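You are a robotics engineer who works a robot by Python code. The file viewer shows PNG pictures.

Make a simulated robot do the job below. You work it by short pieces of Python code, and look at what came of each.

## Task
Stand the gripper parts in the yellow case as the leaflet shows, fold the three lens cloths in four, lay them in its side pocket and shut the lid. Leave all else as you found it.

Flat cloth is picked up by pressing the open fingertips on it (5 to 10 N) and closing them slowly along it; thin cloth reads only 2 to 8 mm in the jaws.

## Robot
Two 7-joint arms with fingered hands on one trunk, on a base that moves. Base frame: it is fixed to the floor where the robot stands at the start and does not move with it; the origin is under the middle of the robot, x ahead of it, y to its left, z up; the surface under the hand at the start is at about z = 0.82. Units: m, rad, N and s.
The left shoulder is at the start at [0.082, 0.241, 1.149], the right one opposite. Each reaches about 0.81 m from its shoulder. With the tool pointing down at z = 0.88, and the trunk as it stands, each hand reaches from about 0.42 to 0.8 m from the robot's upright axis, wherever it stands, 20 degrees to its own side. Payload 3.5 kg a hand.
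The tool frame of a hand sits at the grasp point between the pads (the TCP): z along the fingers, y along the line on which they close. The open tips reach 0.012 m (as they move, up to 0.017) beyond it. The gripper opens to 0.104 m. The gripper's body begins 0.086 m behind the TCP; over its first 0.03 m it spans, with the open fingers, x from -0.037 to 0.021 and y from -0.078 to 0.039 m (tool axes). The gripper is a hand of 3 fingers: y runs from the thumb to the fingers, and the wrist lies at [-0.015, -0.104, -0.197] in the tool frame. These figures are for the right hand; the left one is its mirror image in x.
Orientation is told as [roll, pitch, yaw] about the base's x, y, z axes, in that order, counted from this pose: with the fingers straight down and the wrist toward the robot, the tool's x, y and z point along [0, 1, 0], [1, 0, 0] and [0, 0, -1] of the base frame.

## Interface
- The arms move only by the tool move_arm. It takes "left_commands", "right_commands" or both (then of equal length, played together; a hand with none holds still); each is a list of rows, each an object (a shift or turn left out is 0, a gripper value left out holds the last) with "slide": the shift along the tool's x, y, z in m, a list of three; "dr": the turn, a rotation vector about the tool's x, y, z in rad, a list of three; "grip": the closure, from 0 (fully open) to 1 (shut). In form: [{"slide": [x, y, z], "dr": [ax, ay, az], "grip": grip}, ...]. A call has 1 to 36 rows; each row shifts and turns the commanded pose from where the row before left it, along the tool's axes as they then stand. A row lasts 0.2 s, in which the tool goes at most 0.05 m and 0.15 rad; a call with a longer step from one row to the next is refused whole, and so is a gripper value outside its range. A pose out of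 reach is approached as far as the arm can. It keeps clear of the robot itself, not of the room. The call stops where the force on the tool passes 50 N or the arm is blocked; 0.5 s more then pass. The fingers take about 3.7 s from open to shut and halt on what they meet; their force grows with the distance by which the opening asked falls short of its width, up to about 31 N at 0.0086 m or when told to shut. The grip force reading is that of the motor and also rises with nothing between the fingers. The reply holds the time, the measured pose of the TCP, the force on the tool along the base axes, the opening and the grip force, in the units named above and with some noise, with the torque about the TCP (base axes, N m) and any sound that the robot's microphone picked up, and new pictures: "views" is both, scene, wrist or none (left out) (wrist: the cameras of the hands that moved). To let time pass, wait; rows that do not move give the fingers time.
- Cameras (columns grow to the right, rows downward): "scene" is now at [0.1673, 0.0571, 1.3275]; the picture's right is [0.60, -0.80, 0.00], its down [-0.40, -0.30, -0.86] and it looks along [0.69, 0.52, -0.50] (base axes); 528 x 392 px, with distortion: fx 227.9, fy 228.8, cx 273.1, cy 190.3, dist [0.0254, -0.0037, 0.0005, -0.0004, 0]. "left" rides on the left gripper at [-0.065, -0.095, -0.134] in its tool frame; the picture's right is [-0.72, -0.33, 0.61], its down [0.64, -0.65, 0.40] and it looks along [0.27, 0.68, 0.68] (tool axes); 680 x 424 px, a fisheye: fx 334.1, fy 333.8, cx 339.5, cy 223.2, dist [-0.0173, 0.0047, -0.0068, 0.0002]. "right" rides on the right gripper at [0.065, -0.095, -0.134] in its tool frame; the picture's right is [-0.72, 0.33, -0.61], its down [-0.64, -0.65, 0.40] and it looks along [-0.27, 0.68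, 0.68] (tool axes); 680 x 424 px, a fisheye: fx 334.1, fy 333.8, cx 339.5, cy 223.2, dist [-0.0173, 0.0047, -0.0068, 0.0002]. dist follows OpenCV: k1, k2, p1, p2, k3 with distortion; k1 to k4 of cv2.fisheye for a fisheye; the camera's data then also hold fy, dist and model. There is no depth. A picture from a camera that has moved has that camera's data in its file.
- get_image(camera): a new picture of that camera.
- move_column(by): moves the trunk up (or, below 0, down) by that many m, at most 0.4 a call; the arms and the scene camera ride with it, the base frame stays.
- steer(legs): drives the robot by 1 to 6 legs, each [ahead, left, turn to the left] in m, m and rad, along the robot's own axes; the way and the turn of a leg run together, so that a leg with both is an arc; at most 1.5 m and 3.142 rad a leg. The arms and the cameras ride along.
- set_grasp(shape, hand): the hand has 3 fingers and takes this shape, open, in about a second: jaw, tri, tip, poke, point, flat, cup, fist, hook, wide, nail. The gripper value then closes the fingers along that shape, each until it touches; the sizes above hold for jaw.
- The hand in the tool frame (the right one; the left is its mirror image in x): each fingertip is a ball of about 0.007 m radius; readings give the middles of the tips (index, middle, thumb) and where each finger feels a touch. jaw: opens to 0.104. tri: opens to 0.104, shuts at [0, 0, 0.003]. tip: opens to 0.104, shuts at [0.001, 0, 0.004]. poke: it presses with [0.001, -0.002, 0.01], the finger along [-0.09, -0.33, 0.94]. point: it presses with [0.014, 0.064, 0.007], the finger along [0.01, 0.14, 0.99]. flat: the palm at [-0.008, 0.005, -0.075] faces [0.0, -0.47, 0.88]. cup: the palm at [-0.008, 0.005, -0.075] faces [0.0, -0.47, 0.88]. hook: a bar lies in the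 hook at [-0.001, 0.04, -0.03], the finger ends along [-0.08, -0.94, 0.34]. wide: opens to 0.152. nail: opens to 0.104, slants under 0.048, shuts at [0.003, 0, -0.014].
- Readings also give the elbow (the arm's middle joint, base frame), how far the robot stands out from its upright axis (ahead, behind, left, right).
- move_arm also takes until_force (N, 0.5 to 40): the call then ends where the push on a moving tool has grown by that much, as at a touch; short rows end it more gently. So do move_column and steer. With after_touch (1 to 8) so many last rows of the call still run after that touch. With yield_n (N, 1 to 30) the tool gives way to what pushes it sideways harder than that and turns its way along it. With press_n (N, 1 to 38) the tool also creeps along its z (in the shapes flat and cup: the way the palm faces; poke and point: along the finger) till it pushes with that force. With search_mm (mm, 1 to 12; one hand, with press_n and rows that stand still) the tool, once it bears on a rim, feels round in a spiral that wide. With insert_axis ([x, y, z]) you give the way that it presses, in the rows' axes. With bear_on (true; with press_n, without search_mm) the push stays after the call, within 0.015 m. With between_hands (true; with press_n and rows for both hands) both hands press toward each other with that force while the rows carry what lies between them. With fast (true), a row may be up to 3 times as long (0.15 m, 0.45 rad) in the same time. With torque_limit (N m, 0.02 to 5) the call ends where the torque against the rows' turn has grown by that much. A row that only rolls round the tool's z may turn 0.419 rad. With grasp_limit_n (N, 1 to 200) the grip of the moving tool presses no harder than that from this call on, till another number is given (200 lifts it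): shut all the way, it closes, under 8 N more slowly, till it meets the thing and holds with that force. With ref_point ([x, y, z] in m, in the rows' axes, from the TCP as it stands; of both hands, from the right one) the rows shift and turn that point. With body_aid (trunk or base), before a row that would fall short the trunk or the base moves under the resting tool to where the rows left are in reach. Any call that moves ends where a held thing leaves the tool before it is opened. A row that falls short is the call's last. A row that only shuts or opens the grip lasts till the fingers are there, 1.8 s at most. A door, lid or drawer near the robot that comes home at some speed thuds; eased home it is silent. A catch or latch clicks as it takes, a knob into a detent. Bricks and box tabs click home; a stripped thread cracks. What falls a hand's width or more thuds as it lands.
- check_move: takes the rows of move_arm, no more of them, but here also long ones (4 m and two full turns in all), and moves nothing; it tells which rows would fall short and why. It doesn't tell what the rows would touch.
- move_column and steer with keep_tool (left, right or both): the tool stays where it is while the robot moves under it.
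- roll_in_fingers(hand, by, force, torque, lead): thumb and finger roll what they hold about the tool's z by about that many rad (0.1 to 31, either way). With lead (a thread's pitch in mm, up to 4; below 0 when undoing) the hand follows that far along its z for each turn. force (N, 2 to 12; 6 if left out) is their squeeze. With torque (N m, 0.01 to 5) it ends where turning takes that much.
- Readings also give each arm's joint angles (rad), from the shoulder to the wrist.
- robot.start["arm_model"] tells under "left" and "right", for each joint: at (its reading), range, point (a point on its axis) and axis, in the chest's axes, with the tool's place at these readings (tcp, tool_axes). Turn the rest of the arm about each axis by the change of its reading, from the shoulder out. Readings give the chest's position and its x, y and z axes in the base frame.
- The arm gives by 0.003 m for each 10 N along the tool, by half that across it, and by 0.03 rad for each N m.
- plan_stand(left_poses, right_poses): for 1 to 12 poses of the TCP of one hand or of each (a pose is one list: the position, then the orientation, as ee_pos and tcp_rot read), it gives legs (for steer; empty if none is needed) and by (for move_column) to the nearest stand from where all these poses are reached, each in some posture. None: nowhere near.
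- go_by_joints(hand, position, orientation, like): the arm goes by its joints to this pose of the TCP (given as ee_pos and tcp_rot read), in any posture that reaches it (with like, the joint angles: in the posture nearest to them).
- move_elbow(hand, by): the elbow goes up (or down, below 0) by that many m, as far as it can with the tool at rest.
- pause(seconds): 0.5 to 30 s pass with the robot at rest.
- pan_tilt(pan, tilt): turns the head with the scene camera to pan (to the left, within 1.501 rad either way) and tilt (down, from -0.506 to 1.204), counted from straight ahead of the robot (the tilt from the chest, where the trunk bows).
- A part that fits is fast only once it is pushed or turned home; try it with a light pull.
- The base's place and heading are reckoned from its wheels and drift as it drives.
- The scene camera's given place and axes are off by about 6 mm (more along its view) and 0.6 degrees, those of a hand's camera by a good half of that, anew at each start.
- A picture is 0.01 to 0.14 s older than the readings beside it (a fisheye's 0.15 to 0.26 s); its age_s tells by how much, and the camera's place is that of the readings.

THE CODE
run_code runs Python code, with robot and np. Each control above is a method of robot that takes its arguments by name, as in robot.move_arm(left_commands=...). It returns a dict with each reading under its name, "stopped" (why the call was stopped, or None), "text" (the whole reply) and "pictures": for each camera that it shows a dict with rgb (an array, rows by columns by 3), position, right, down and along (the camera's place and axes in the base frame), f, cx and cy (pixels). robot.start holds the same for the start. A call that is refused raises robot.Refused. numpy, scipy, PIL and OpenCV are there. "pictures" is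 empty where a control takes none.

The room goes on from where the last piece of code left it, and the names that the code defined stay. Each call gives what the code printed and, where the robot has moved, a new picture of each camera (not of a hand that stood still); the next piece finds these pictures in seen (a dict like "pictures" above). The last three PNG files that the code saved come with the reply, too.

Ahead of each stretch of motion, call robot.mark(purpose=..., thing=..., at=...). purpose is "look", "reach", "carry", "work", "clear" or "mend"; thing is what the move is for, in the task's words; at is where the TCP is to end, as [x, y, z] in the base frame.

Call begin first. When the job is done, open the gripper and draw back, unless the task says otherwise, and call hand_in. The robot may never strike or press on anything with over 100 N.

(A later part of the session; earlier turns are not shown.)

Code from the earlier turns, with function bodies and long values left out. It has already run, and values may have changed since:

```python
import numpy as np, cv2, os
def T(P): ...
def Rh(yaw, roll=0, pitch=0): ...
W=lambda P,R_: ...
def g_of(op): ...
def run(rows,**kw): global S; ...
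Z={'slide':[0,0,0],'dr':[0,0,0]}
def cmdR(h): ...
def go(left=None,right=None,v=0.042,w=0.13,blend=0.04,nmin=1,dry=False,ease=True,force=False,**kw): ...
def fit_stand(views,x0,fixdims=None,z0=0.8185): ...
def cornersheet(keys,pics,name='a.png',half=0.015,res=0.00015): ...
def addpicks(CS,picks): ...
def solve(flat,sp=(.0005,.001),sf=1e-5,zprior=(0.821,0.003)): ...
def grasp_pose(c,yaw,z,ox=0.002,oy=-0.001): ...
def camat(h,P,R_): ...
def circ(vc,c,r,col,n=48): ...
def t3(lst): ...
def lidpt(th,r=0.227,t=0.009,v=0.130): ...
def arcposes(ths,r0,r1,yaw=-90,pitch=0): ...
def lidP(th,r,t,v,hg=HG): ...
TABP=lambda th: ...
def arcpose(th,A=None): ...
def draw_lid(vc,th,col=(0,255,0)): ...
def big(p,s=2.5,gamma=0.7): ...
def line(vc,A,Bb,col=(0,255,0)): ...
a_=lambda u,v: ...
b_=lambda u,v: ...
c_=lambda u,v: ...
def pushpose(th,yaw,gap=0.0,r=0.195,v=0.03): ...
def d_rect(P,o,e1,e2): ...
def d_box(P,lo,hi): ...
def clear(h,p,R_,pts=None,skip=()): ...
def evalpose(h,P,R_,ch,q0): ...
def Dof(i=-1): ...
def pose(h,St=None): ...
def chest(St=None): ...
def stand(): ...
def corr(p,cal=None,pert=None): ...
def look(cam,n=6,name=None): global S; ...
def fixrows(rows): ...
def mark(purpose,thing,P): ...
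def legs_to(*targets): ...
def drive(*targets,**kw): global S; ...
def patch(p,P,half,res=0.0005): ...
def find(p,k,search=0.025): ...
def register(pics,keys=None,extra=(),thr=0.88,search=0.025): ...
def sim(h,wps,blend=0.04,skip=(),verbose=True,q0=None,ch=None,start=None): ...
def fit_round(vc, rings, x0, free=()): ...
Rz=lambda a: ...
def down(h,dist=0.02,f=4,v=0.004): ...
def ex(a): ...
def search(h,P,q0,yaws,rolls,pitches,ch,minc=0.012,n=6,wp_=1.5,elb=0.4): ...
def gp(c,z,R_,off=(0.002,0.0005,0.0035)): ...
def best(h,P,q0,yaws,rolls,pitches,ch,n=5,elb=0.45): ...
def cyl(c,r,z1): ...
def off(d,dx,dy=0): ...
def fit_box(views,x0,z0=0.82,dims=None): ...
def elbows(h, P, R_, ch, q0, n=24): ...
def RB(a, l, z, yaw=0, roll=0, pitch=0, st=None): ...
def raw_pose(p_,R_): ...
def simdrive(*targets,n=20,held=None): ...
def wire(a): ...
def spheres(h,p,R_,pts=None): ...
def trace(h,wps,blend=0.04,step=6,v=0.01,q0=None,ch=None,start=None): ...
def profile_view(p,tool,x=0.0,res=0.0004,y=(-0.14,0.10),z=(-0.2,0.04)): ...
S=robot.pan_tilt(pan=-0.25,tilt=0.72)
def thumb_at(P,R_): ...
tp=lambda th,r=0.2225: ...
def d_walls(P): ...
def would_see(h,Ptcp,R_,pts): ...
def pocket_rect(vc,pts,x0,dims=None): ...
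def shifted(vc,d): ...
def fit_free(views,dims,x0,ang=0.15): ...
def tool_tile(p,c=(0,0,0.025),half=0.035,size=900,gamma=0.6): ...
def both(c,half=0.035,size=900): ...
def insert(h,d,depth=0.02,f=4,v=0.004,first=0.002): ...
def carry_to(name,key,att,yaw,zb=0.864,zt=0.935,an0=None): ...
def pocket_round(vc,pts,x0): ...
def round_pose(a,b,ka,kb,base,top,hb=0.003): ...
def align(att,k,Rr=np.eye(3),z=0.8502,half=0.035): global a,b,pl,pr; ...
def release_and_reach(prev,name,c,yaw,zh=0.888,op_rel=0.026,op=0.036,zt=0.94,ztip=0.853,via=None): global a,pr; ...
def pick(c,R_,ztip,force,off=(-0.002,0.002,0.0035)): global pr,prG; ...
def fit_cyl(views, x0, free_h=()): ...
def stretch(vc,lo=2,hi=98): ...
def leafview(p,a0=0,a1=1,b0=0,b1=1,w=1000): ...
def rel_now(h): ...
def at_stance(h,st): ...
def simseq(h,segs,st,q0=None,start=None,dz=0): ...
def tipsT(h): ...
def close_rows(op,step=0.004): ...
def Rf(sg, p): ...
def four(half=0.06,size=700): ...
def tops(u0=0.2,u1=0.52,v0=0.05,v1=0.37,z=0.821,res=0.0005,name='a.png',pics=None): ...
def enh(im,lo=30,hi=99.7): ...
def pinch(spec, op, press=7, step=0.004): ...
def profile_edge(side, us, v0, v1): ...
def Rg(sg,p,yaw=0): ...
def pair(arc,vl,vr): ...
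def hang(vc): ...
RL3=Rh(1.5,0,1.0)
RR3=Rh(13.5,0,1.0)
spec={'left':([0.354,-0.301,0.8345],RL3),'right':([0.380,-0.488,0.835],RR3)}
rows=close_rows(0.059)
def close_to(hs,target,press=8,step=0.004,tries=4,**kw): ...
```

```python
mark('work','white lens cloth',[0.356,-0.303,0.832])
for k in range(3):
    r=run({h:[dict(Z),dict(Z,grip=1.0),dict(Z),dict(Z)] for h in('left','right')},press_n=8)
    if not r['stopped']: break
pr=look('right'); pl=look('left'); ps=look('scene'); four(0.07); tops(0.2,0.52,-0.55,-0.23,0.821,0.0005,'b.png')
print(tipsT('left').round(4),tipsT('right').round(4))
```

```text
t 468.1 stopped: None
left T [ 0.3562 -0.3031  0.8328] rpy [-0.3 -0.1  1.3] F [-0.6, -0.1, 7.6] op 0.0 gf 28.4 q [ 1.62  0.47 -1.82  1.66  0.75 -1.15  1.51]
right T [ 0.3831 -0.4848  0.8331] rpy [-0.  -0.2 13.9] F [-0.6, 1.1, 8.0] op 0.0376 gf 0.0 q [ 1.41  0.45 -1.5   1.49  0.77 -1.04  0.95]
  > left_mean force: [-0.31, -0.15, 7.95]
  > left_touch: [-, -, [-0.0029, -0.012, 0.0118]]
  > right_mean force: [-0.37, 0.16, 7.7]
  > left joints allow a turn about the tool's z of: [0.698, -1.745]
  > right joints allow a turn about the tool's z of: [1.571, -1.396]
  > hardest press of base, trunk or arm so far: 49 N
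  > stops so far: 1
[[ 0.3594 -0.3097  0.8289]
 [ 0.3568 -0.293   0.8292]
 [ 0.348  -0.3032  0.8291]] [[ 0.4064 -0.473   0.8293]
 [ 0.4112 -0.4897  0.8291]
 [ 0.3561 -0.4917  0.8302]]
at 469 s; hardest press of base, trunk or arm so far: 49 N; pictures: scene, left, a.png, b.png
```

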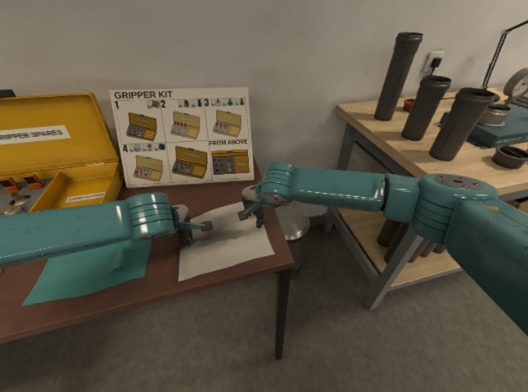

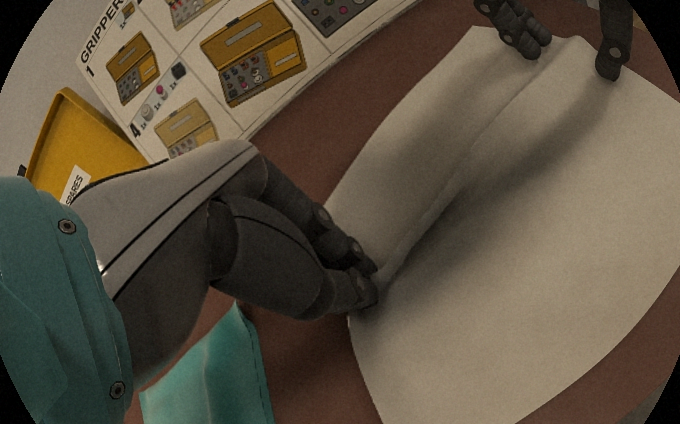

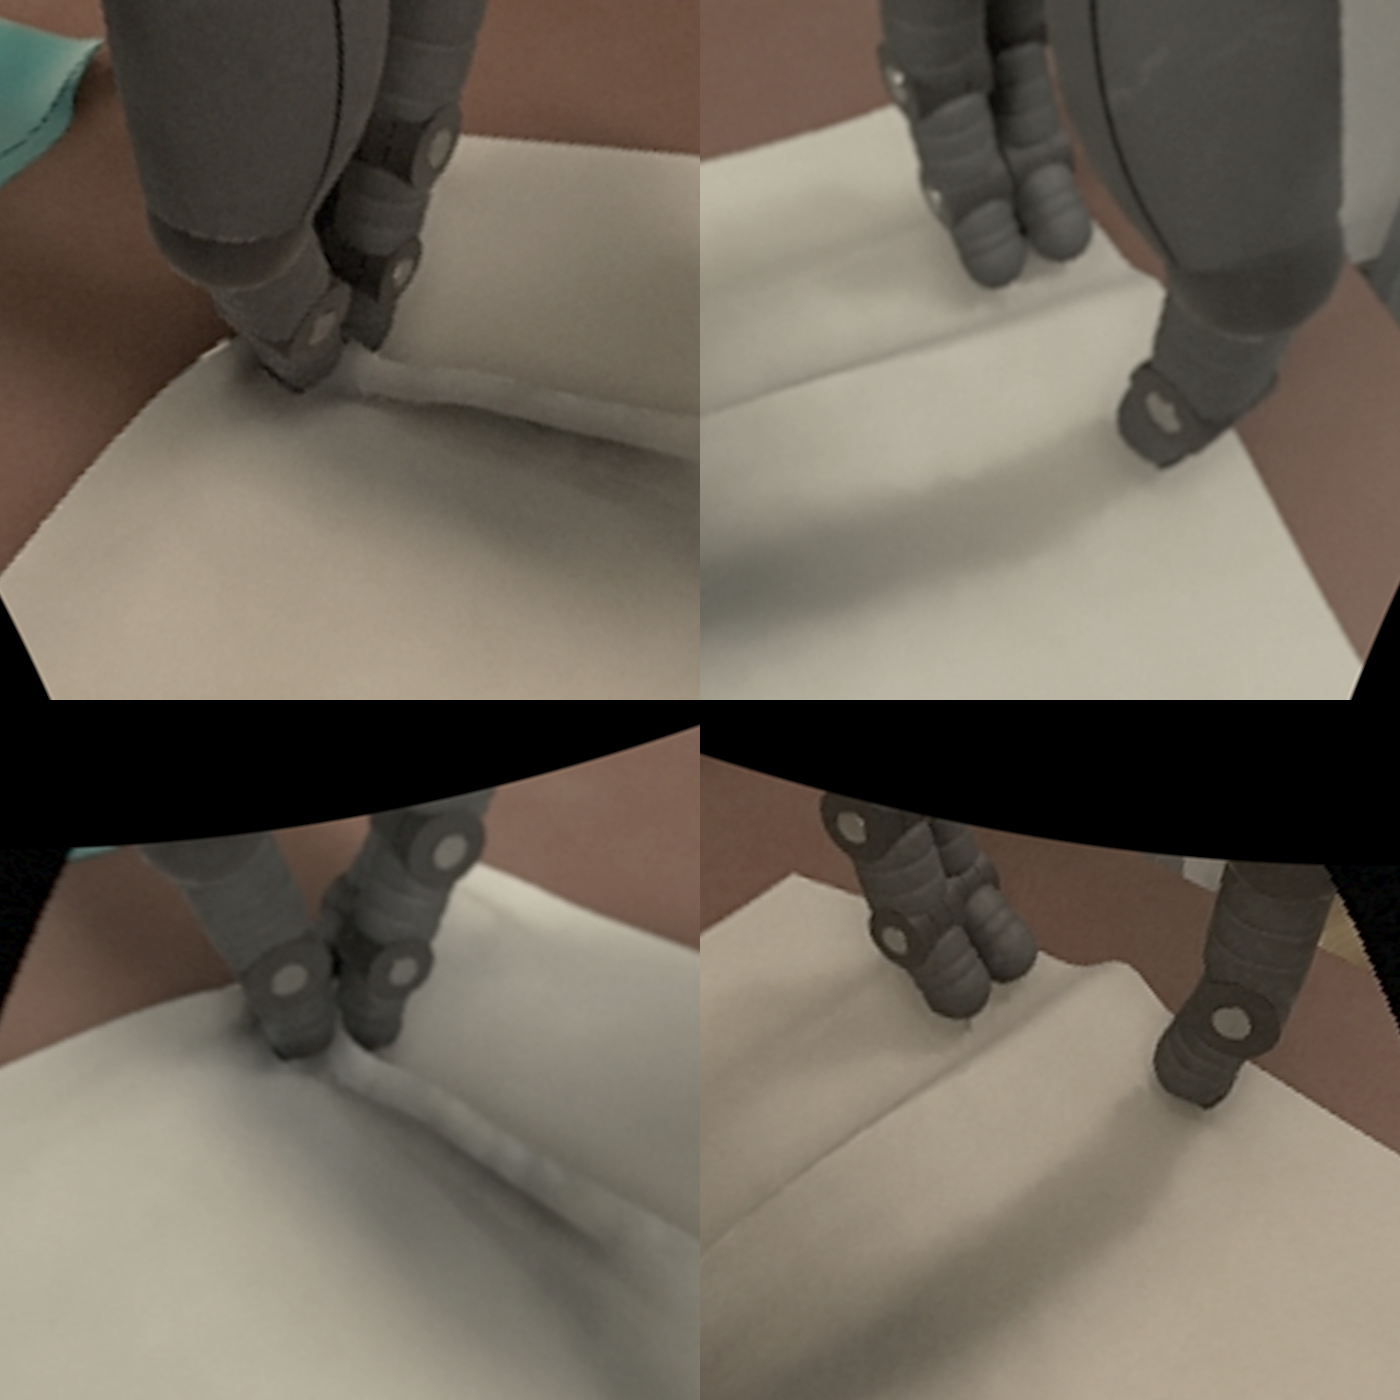

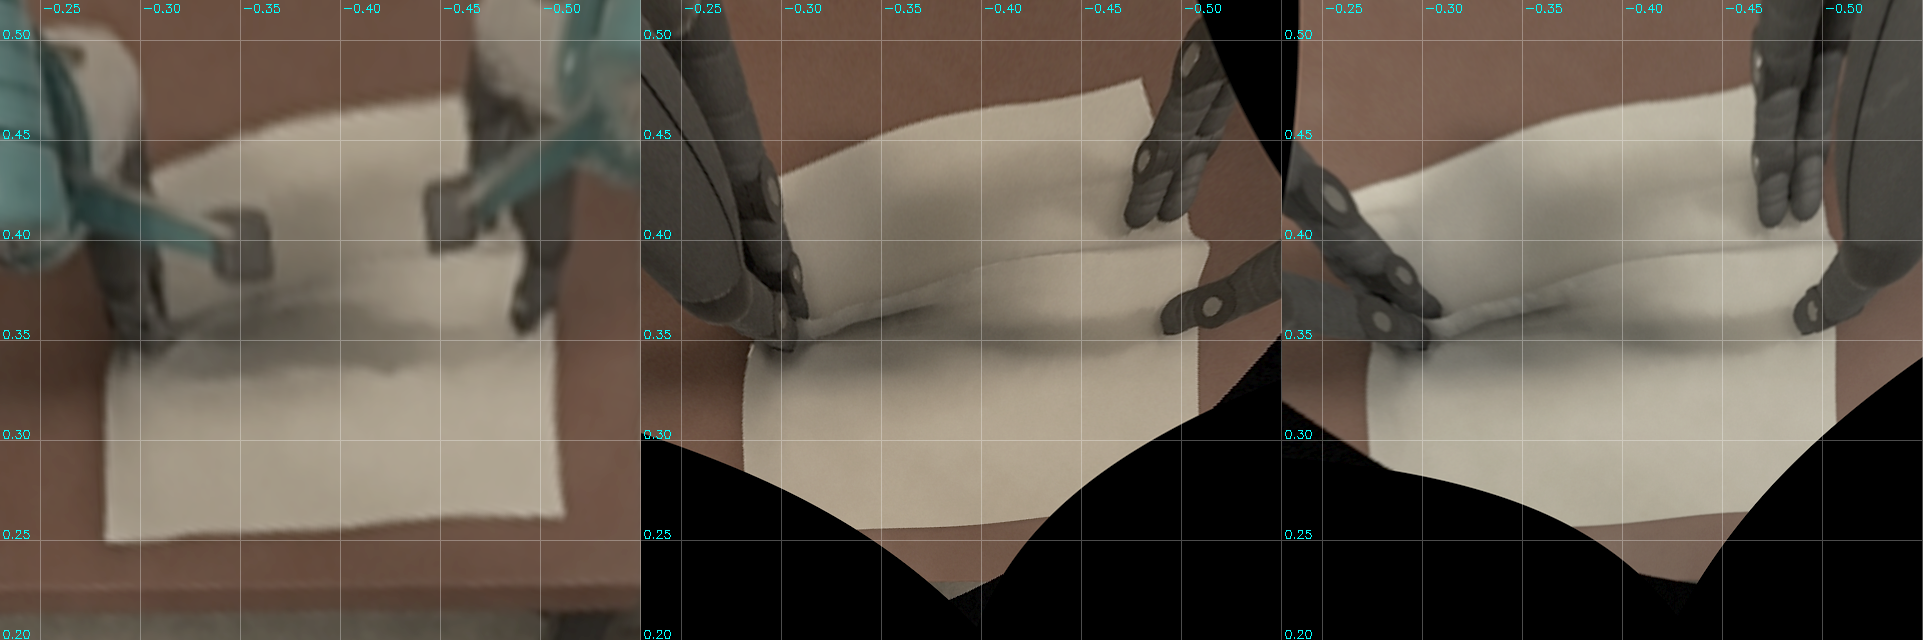

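```python
r=run({'right':[dict(Z,grip=g_of(0.0415)),dict(Z),dict(Z,grip=1.0),dict(Z),dict(Z)]},press_n=7,grasp_limit_n=28)
pr=look('right'); pl=look('left'); ps=look('scene'); four(0.07); tops(0.2,0.52,-0.55,-0.23,0.821,0.0005,'b.png')
print(tipsT('left').round(4),tipsT('right').round(4))
```

```text
t 471.8 stopped: None
right T [ 0.3825 -0.4849  0.8337] rpy [ 0.  -0.3 13.9] F [-0.4, 0.6, 7.0] op 0.0 gf 28.3 q [ 1.41  0.46 -1.5   1.5   0.77 -1.05  0.95]
  > left_mean force: [-0.51, -0.35, 7.52]
  > left_touch: [-, -, [-0.0024, -0.0119, 0.0125]]
  > right_mean force: [-0.82, 0.18, 7.2]
  > right joints allow a turn about the tool's z of: [1.571, -1.396]
  > hardest press of base, trunk or arm so far: 49 N
  > stops so far: 1
[[ 0.3594 -0.3097  0.8288]
 [ 0.3568 -0.293   0.8293]
 [ 0.348  -0.3032  0.8291]] [[ 0.3836 -0.4779  0.8303]
 [ 0.3886 -0.4934  0.8308]
 [ 0.3768 -0.4881  0.8312]]
at 472 s; hardest press of base, trunk or arm so far: 49 N; pictures: scene, right, a.png, b.png
```

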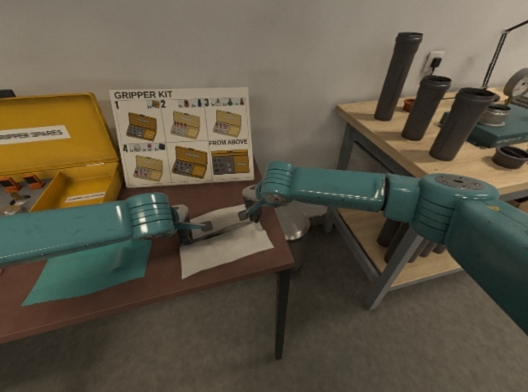

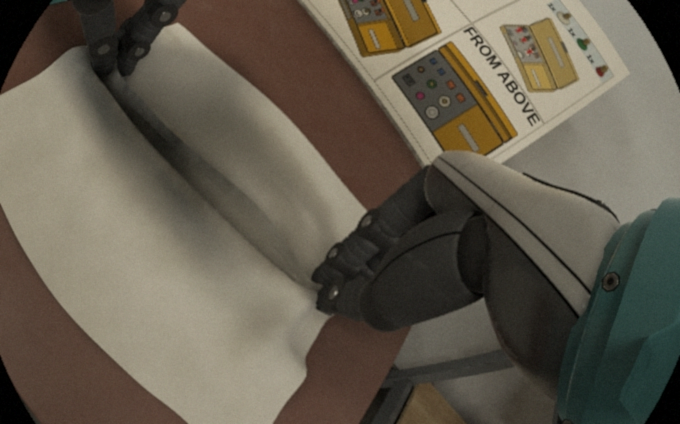

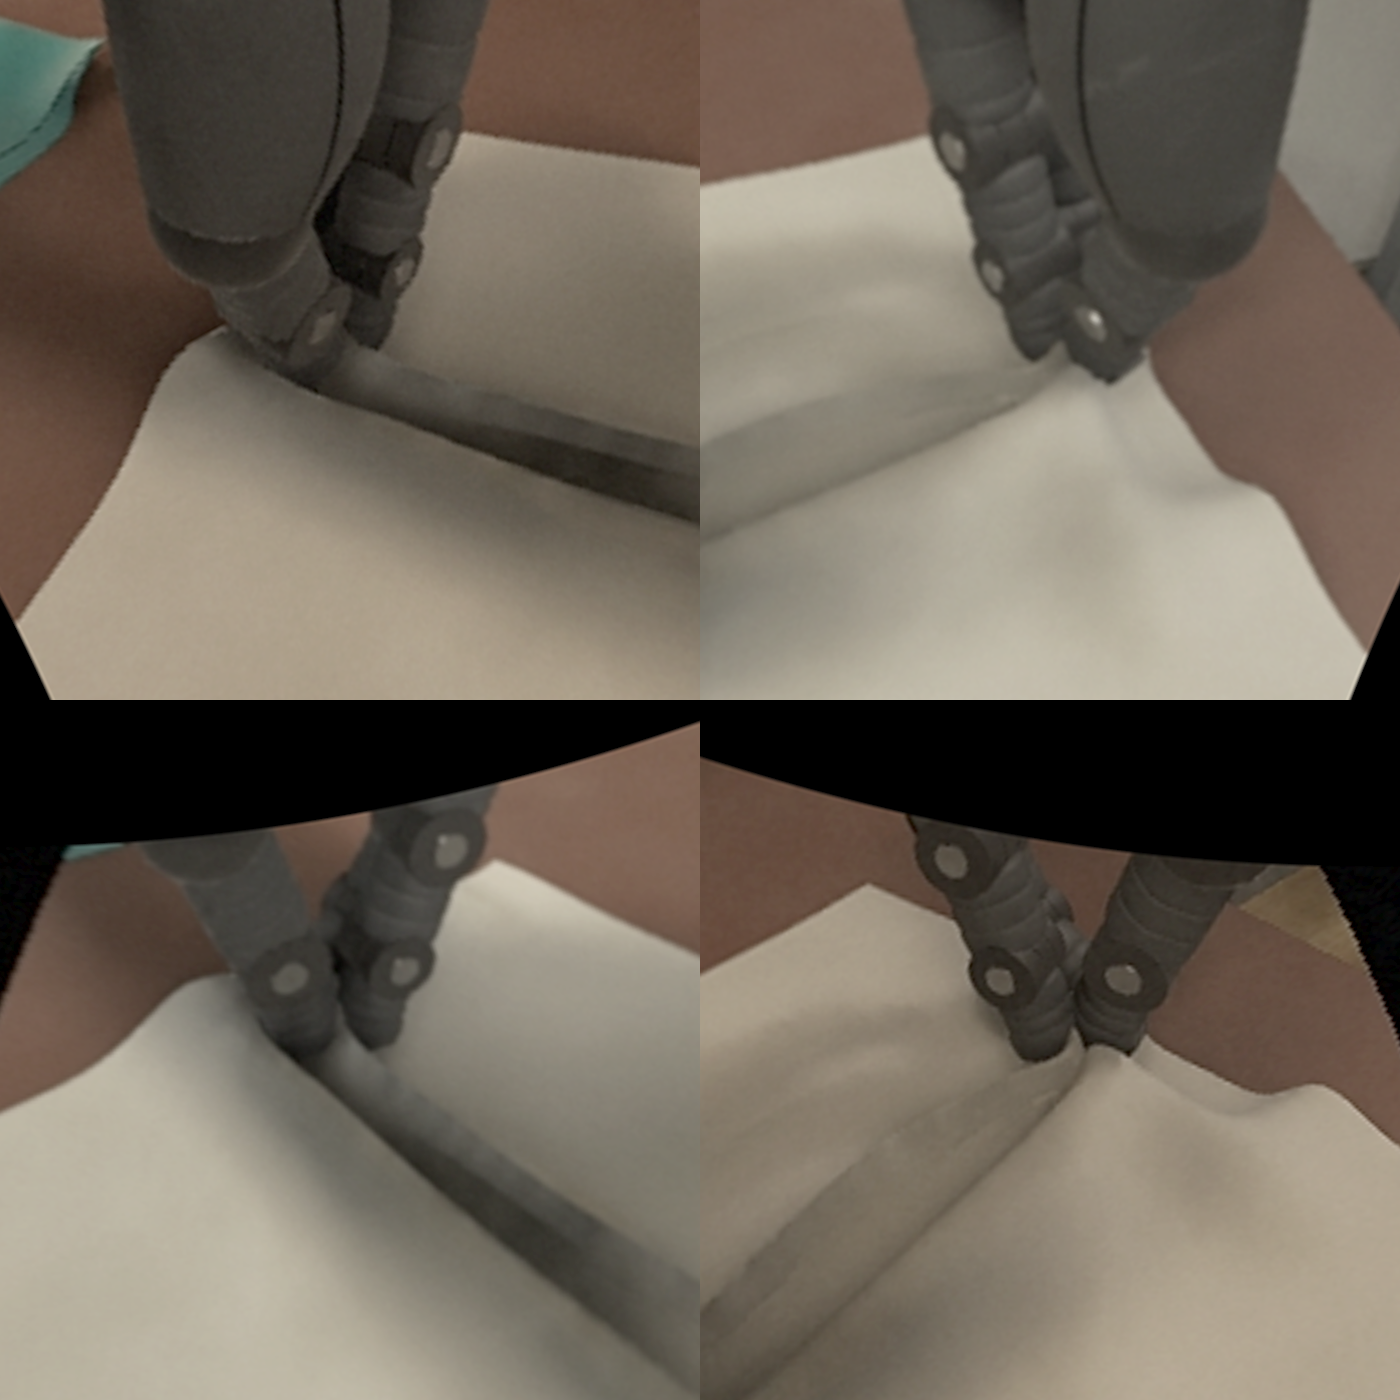

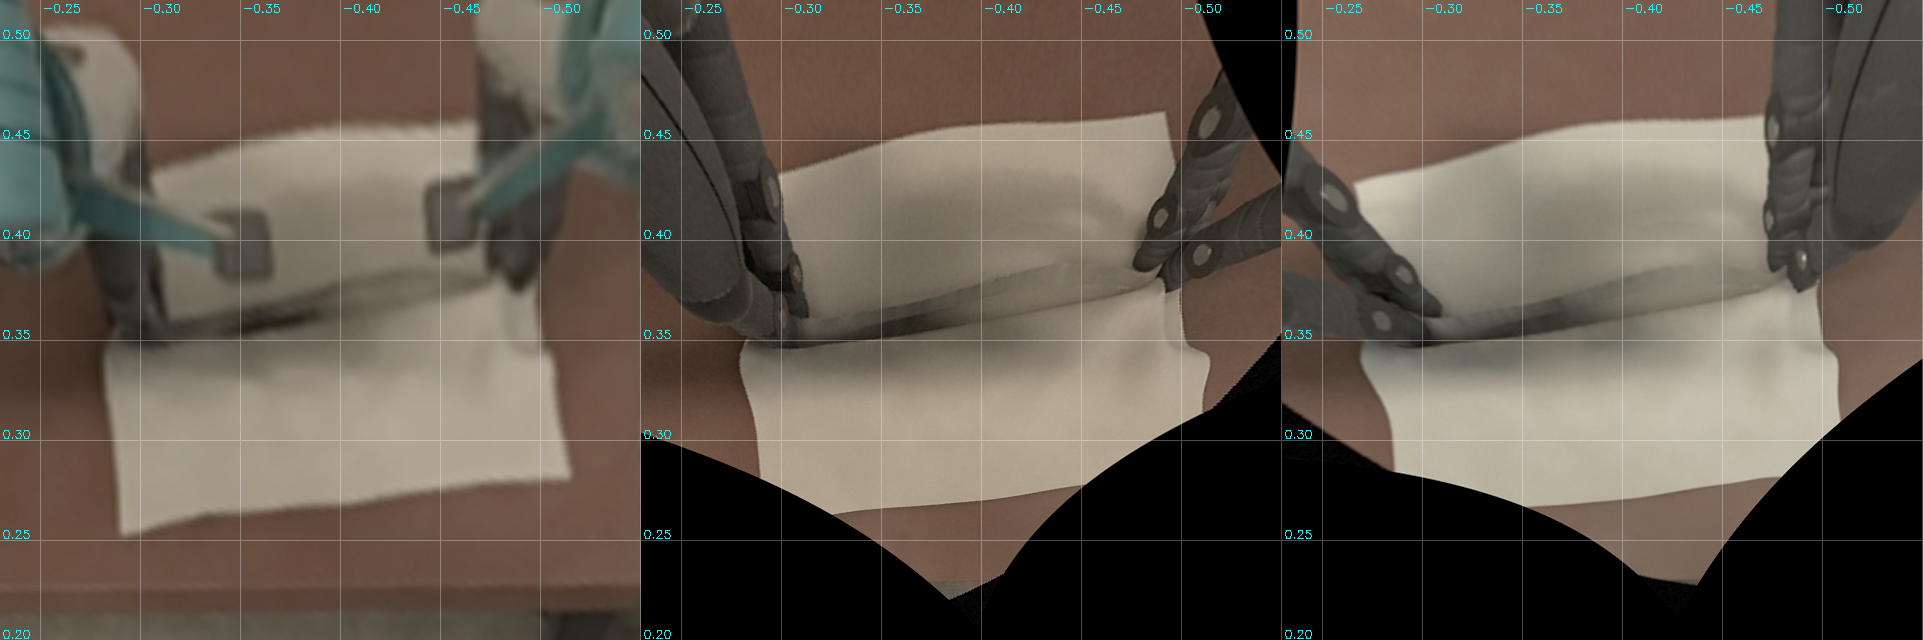

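```python
RL4=Rh(1.5,0,0); RR4=Rh(13.5,0,0)
wl=[W([0.3562,-0.3035,0.875],RL4)]; wr=[W([0.382,-0.4845,0.875],RR4)]
mark('work','white lens cloth',[0.356,-0.303,0.875])
r=go(left=dict(wps=wl),right=dict(wps=wr),v=0.012)
pr=look('right'); pl=look('left'); ps=look('scene'); four(0.08)
```

```text
check(5 rows): every row is in reach
t 473.8 stopped: None
left T [ 0.3563 -0.3024  0.8712] rpy [-0.2 -0.   1.5] F [-0.5, 0.2, 0.5] op 0.0 gf 28.2 q [ 1.68  0.5  -1.77  1.72  0.82 -1.22  1.47]
right T [ 0.3825 -0.4853  0.8705] rpy [ 0.2  0.4 13.4] F [-0.3, 0.4, -0.1] op 0.0 gf 28.0 q [ 1.47  0.47 -1.46  1.54  0.83 -1.13  0.93]
  > left joints allow a turn about the tool's z of: [2.094, -1.745]
  > right joints allow a turn about the tool's z of: [1.745, -1.571]
  > hardest press of base, trunk or arm so far: 49 N
  > stops so far: 1
at 474 s; hardest press of base, trunk or arm so far: 49 N; pictures: scene, right, left, a.png
```

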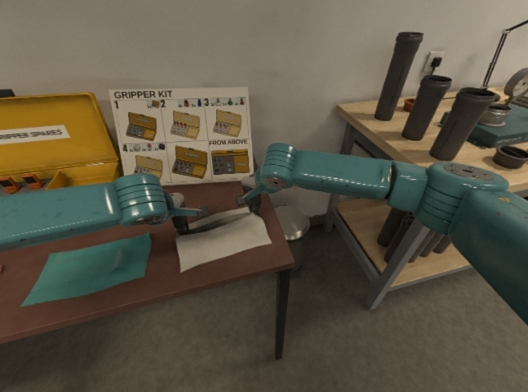

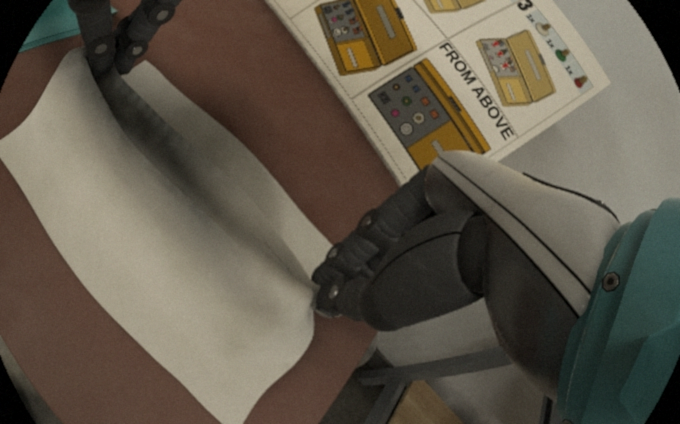

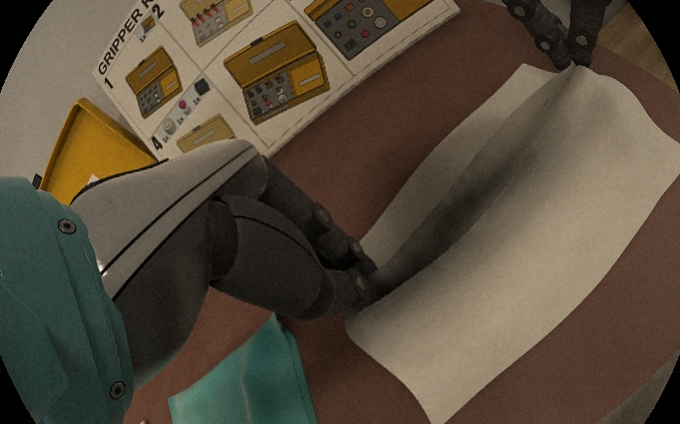

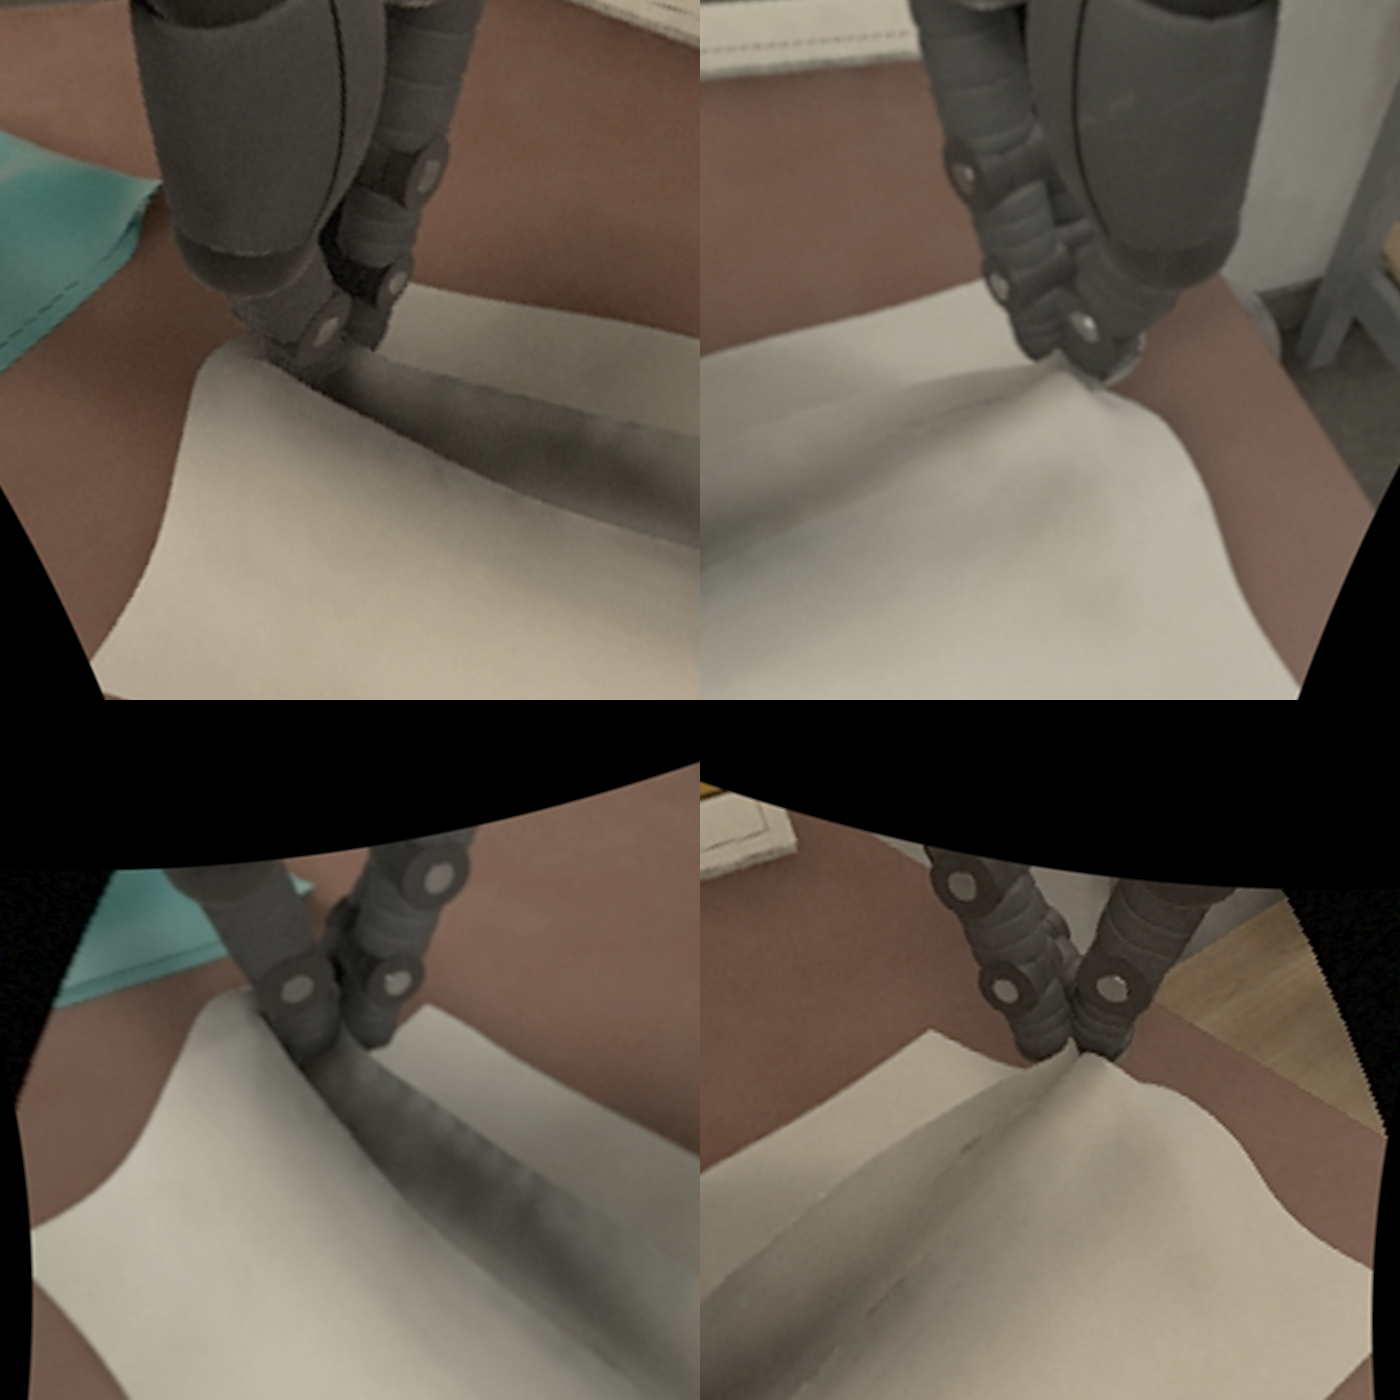

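```python
def pair(arc,vl,vr,yl=0,yr=0): return [W([u,vl,z],Rg(-1,p,yl)) for u,z,p in arc],[W([u,vr,z],Rg(1,p,yr)) for u,z,p in arc]
wl,wr=pair([(0.25,0.96,10),(0.195,0.935,16),(0.18,0.885,19)],-0.298,-0.4835,5.5,-6.5)
wl=[W([0.345,-0.301,0.955],Rh(-2,0,2))]+wl; wr=[W([0.36,-0.4845,0.955],Rh(10,0,2))]+wr
sim('left',wl,0.02); sim('right',wr,0.02)
mark('work','white lens cloth',[0.18,-0.298,0.885])
r=go(left=dict(wps=wl),right=dict(wps=wr),blend=0.025,v=0.025,w=0.1)
pr=look('right'); pl=look('left'); ps=look('scene'); hang(-0.39)
```

```text
sim err 0.000 mg 0.29 [ 1.73  0.67 -1.74  2.22  1.12 -1.38  1.53] {}
sim err 0.000 mg 0.34 [ 1.46  0.59 -1.45  2.17  1.03 -1.6   1.43] {}
check(14 rows): every row is in reach
t 477.5 stopped: None
left T [ 0.1803 -0.2979  0.8847] rpy [-1.9 17.8 -6.7] F [-1.2, -0.9, -0.4] op 0.0 gf 27.9 q [ 1.74  0.66 -1.75  2.22  1.12 -1.37  1.53]
right T [ 0.1799 -0.4836  0.8848] rpy [ 1.6 17.7  5.6] F [0.2, 1.0, 0.4] op 0.0 gf 28.2 q [ 1.46  0.59 -1.44  2.17  1.02 -1.6   1.43]
  > left joints allow a turn about the tool's z of: [4.014, -2.269]
  > right joints allow a turn about the tool's z of: [2.269, -4.014]
  > hardest press of base, trunk or arm so far: 49 N
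  > stops so far: 1
at 479 s; hardest press of base, trunk or arm so far: 49 N; pictures: scene, right, left, a.png
```

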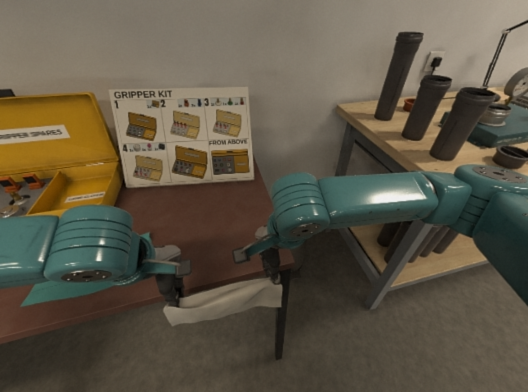

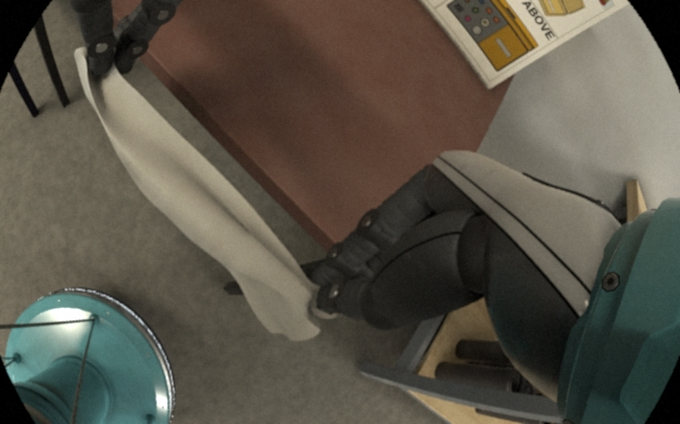

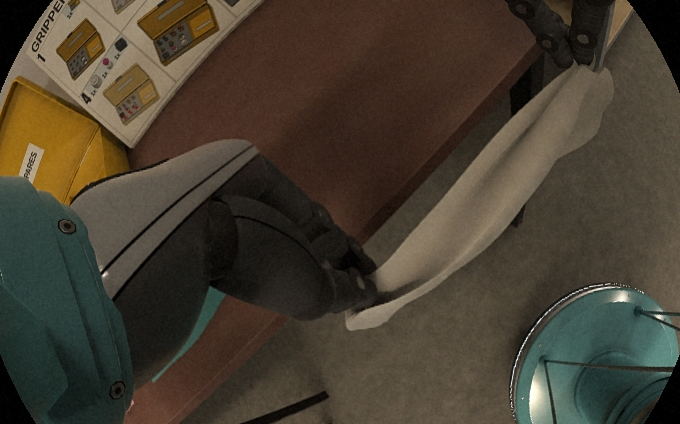

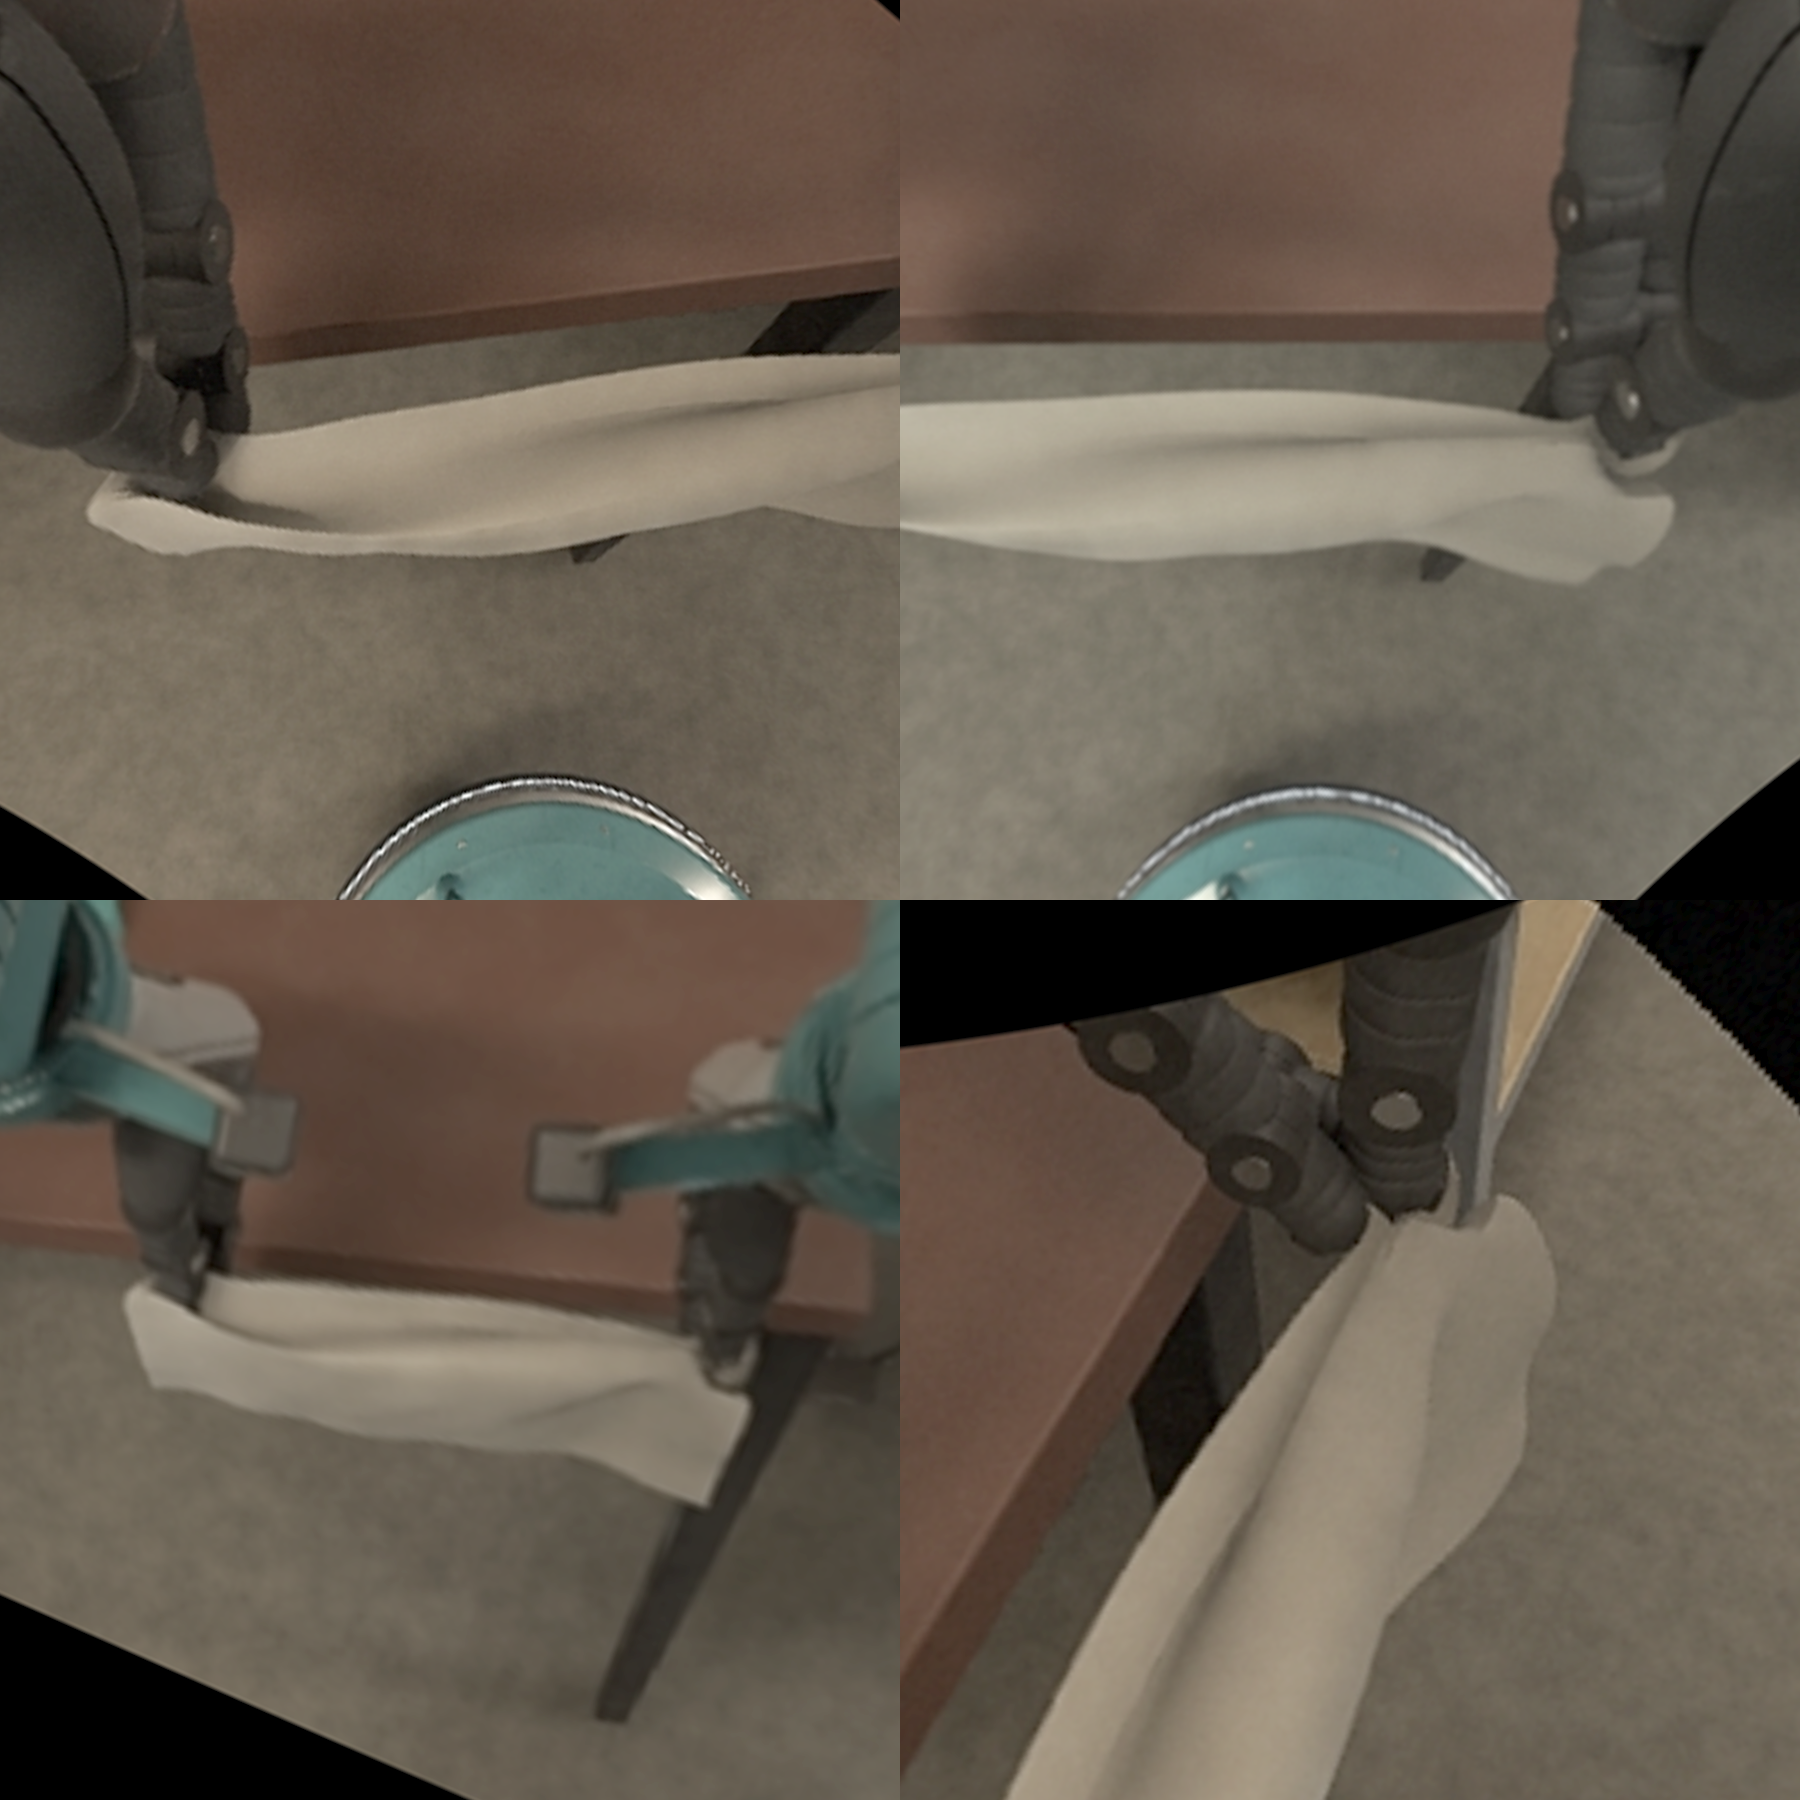

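```python
wl,wr=pair([(0.19,0.867,21),(0.24,0.857,23),(0.34,0.847,25),(0.40,0.842,25)],-0.298,-0.4835,5.5,-6.5)
sim('left',wl,0.02); sim('right',wr,0.02)
mark('work','white lens cloth',[0.40,-0.298,0.842])
r=go(left=dict(wps=wl),right=dict(wps=wr),blend=0.02,v=0.02,w=0.1)
pr=look('right'); pl=look('left'); ps=look('scene')
tops(0.2,0.45,-0.545,-0.235,0.823,0.0005,'b.png'); four(0.09)
```

```text
sim err 0.000 mg 0.34 [ 1.62  0.23 -1.68  0.9   1.47 -1.18  0.62] {'table': (0.018, 'finger', [0.4, -0.3, 0.84])}
sim err 0.000 mg 0.39 [ 1.51  0.13 -1.4   0.79  1.22 -1.29  0.57] {'table': (0.018, 'finger', [0.4, -0.48, 0.84])}
check(13 rows): every row is in reach
t 481.7 stopped: None
left T [ 0.3998 -0.2984  0.8422] rpy [-3.3 23.9 -7.4] F [-1.1, -1.4, -0.7] op 0.0 gf 28.1 q [ 1.61  0.23 -1.64  0.9   1.44 -1.19  0.61]
right T [ 0.3999 -0.4837  0.842 ] rpy [ 2.5 23.8  6.2] F [0.3, 1.1, 0.5] op 0.0 gf 28.2 q [ 1.51  0.13 -1.4   0.8   1.22 -1.3   0.57]
  > left joints allow a turn about the tool's z of: [0.698, -0.698]
  > right joints allow a turn about the tool's z of: [0.524, -0.524]
  > hardest press of base, trunk or arm so far: 49 N
  > stops so far: 1
at 482 s; hardest press of base, trunk or arm so far: 49 N; pictures: scene, right, left, b.png, a.png
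```

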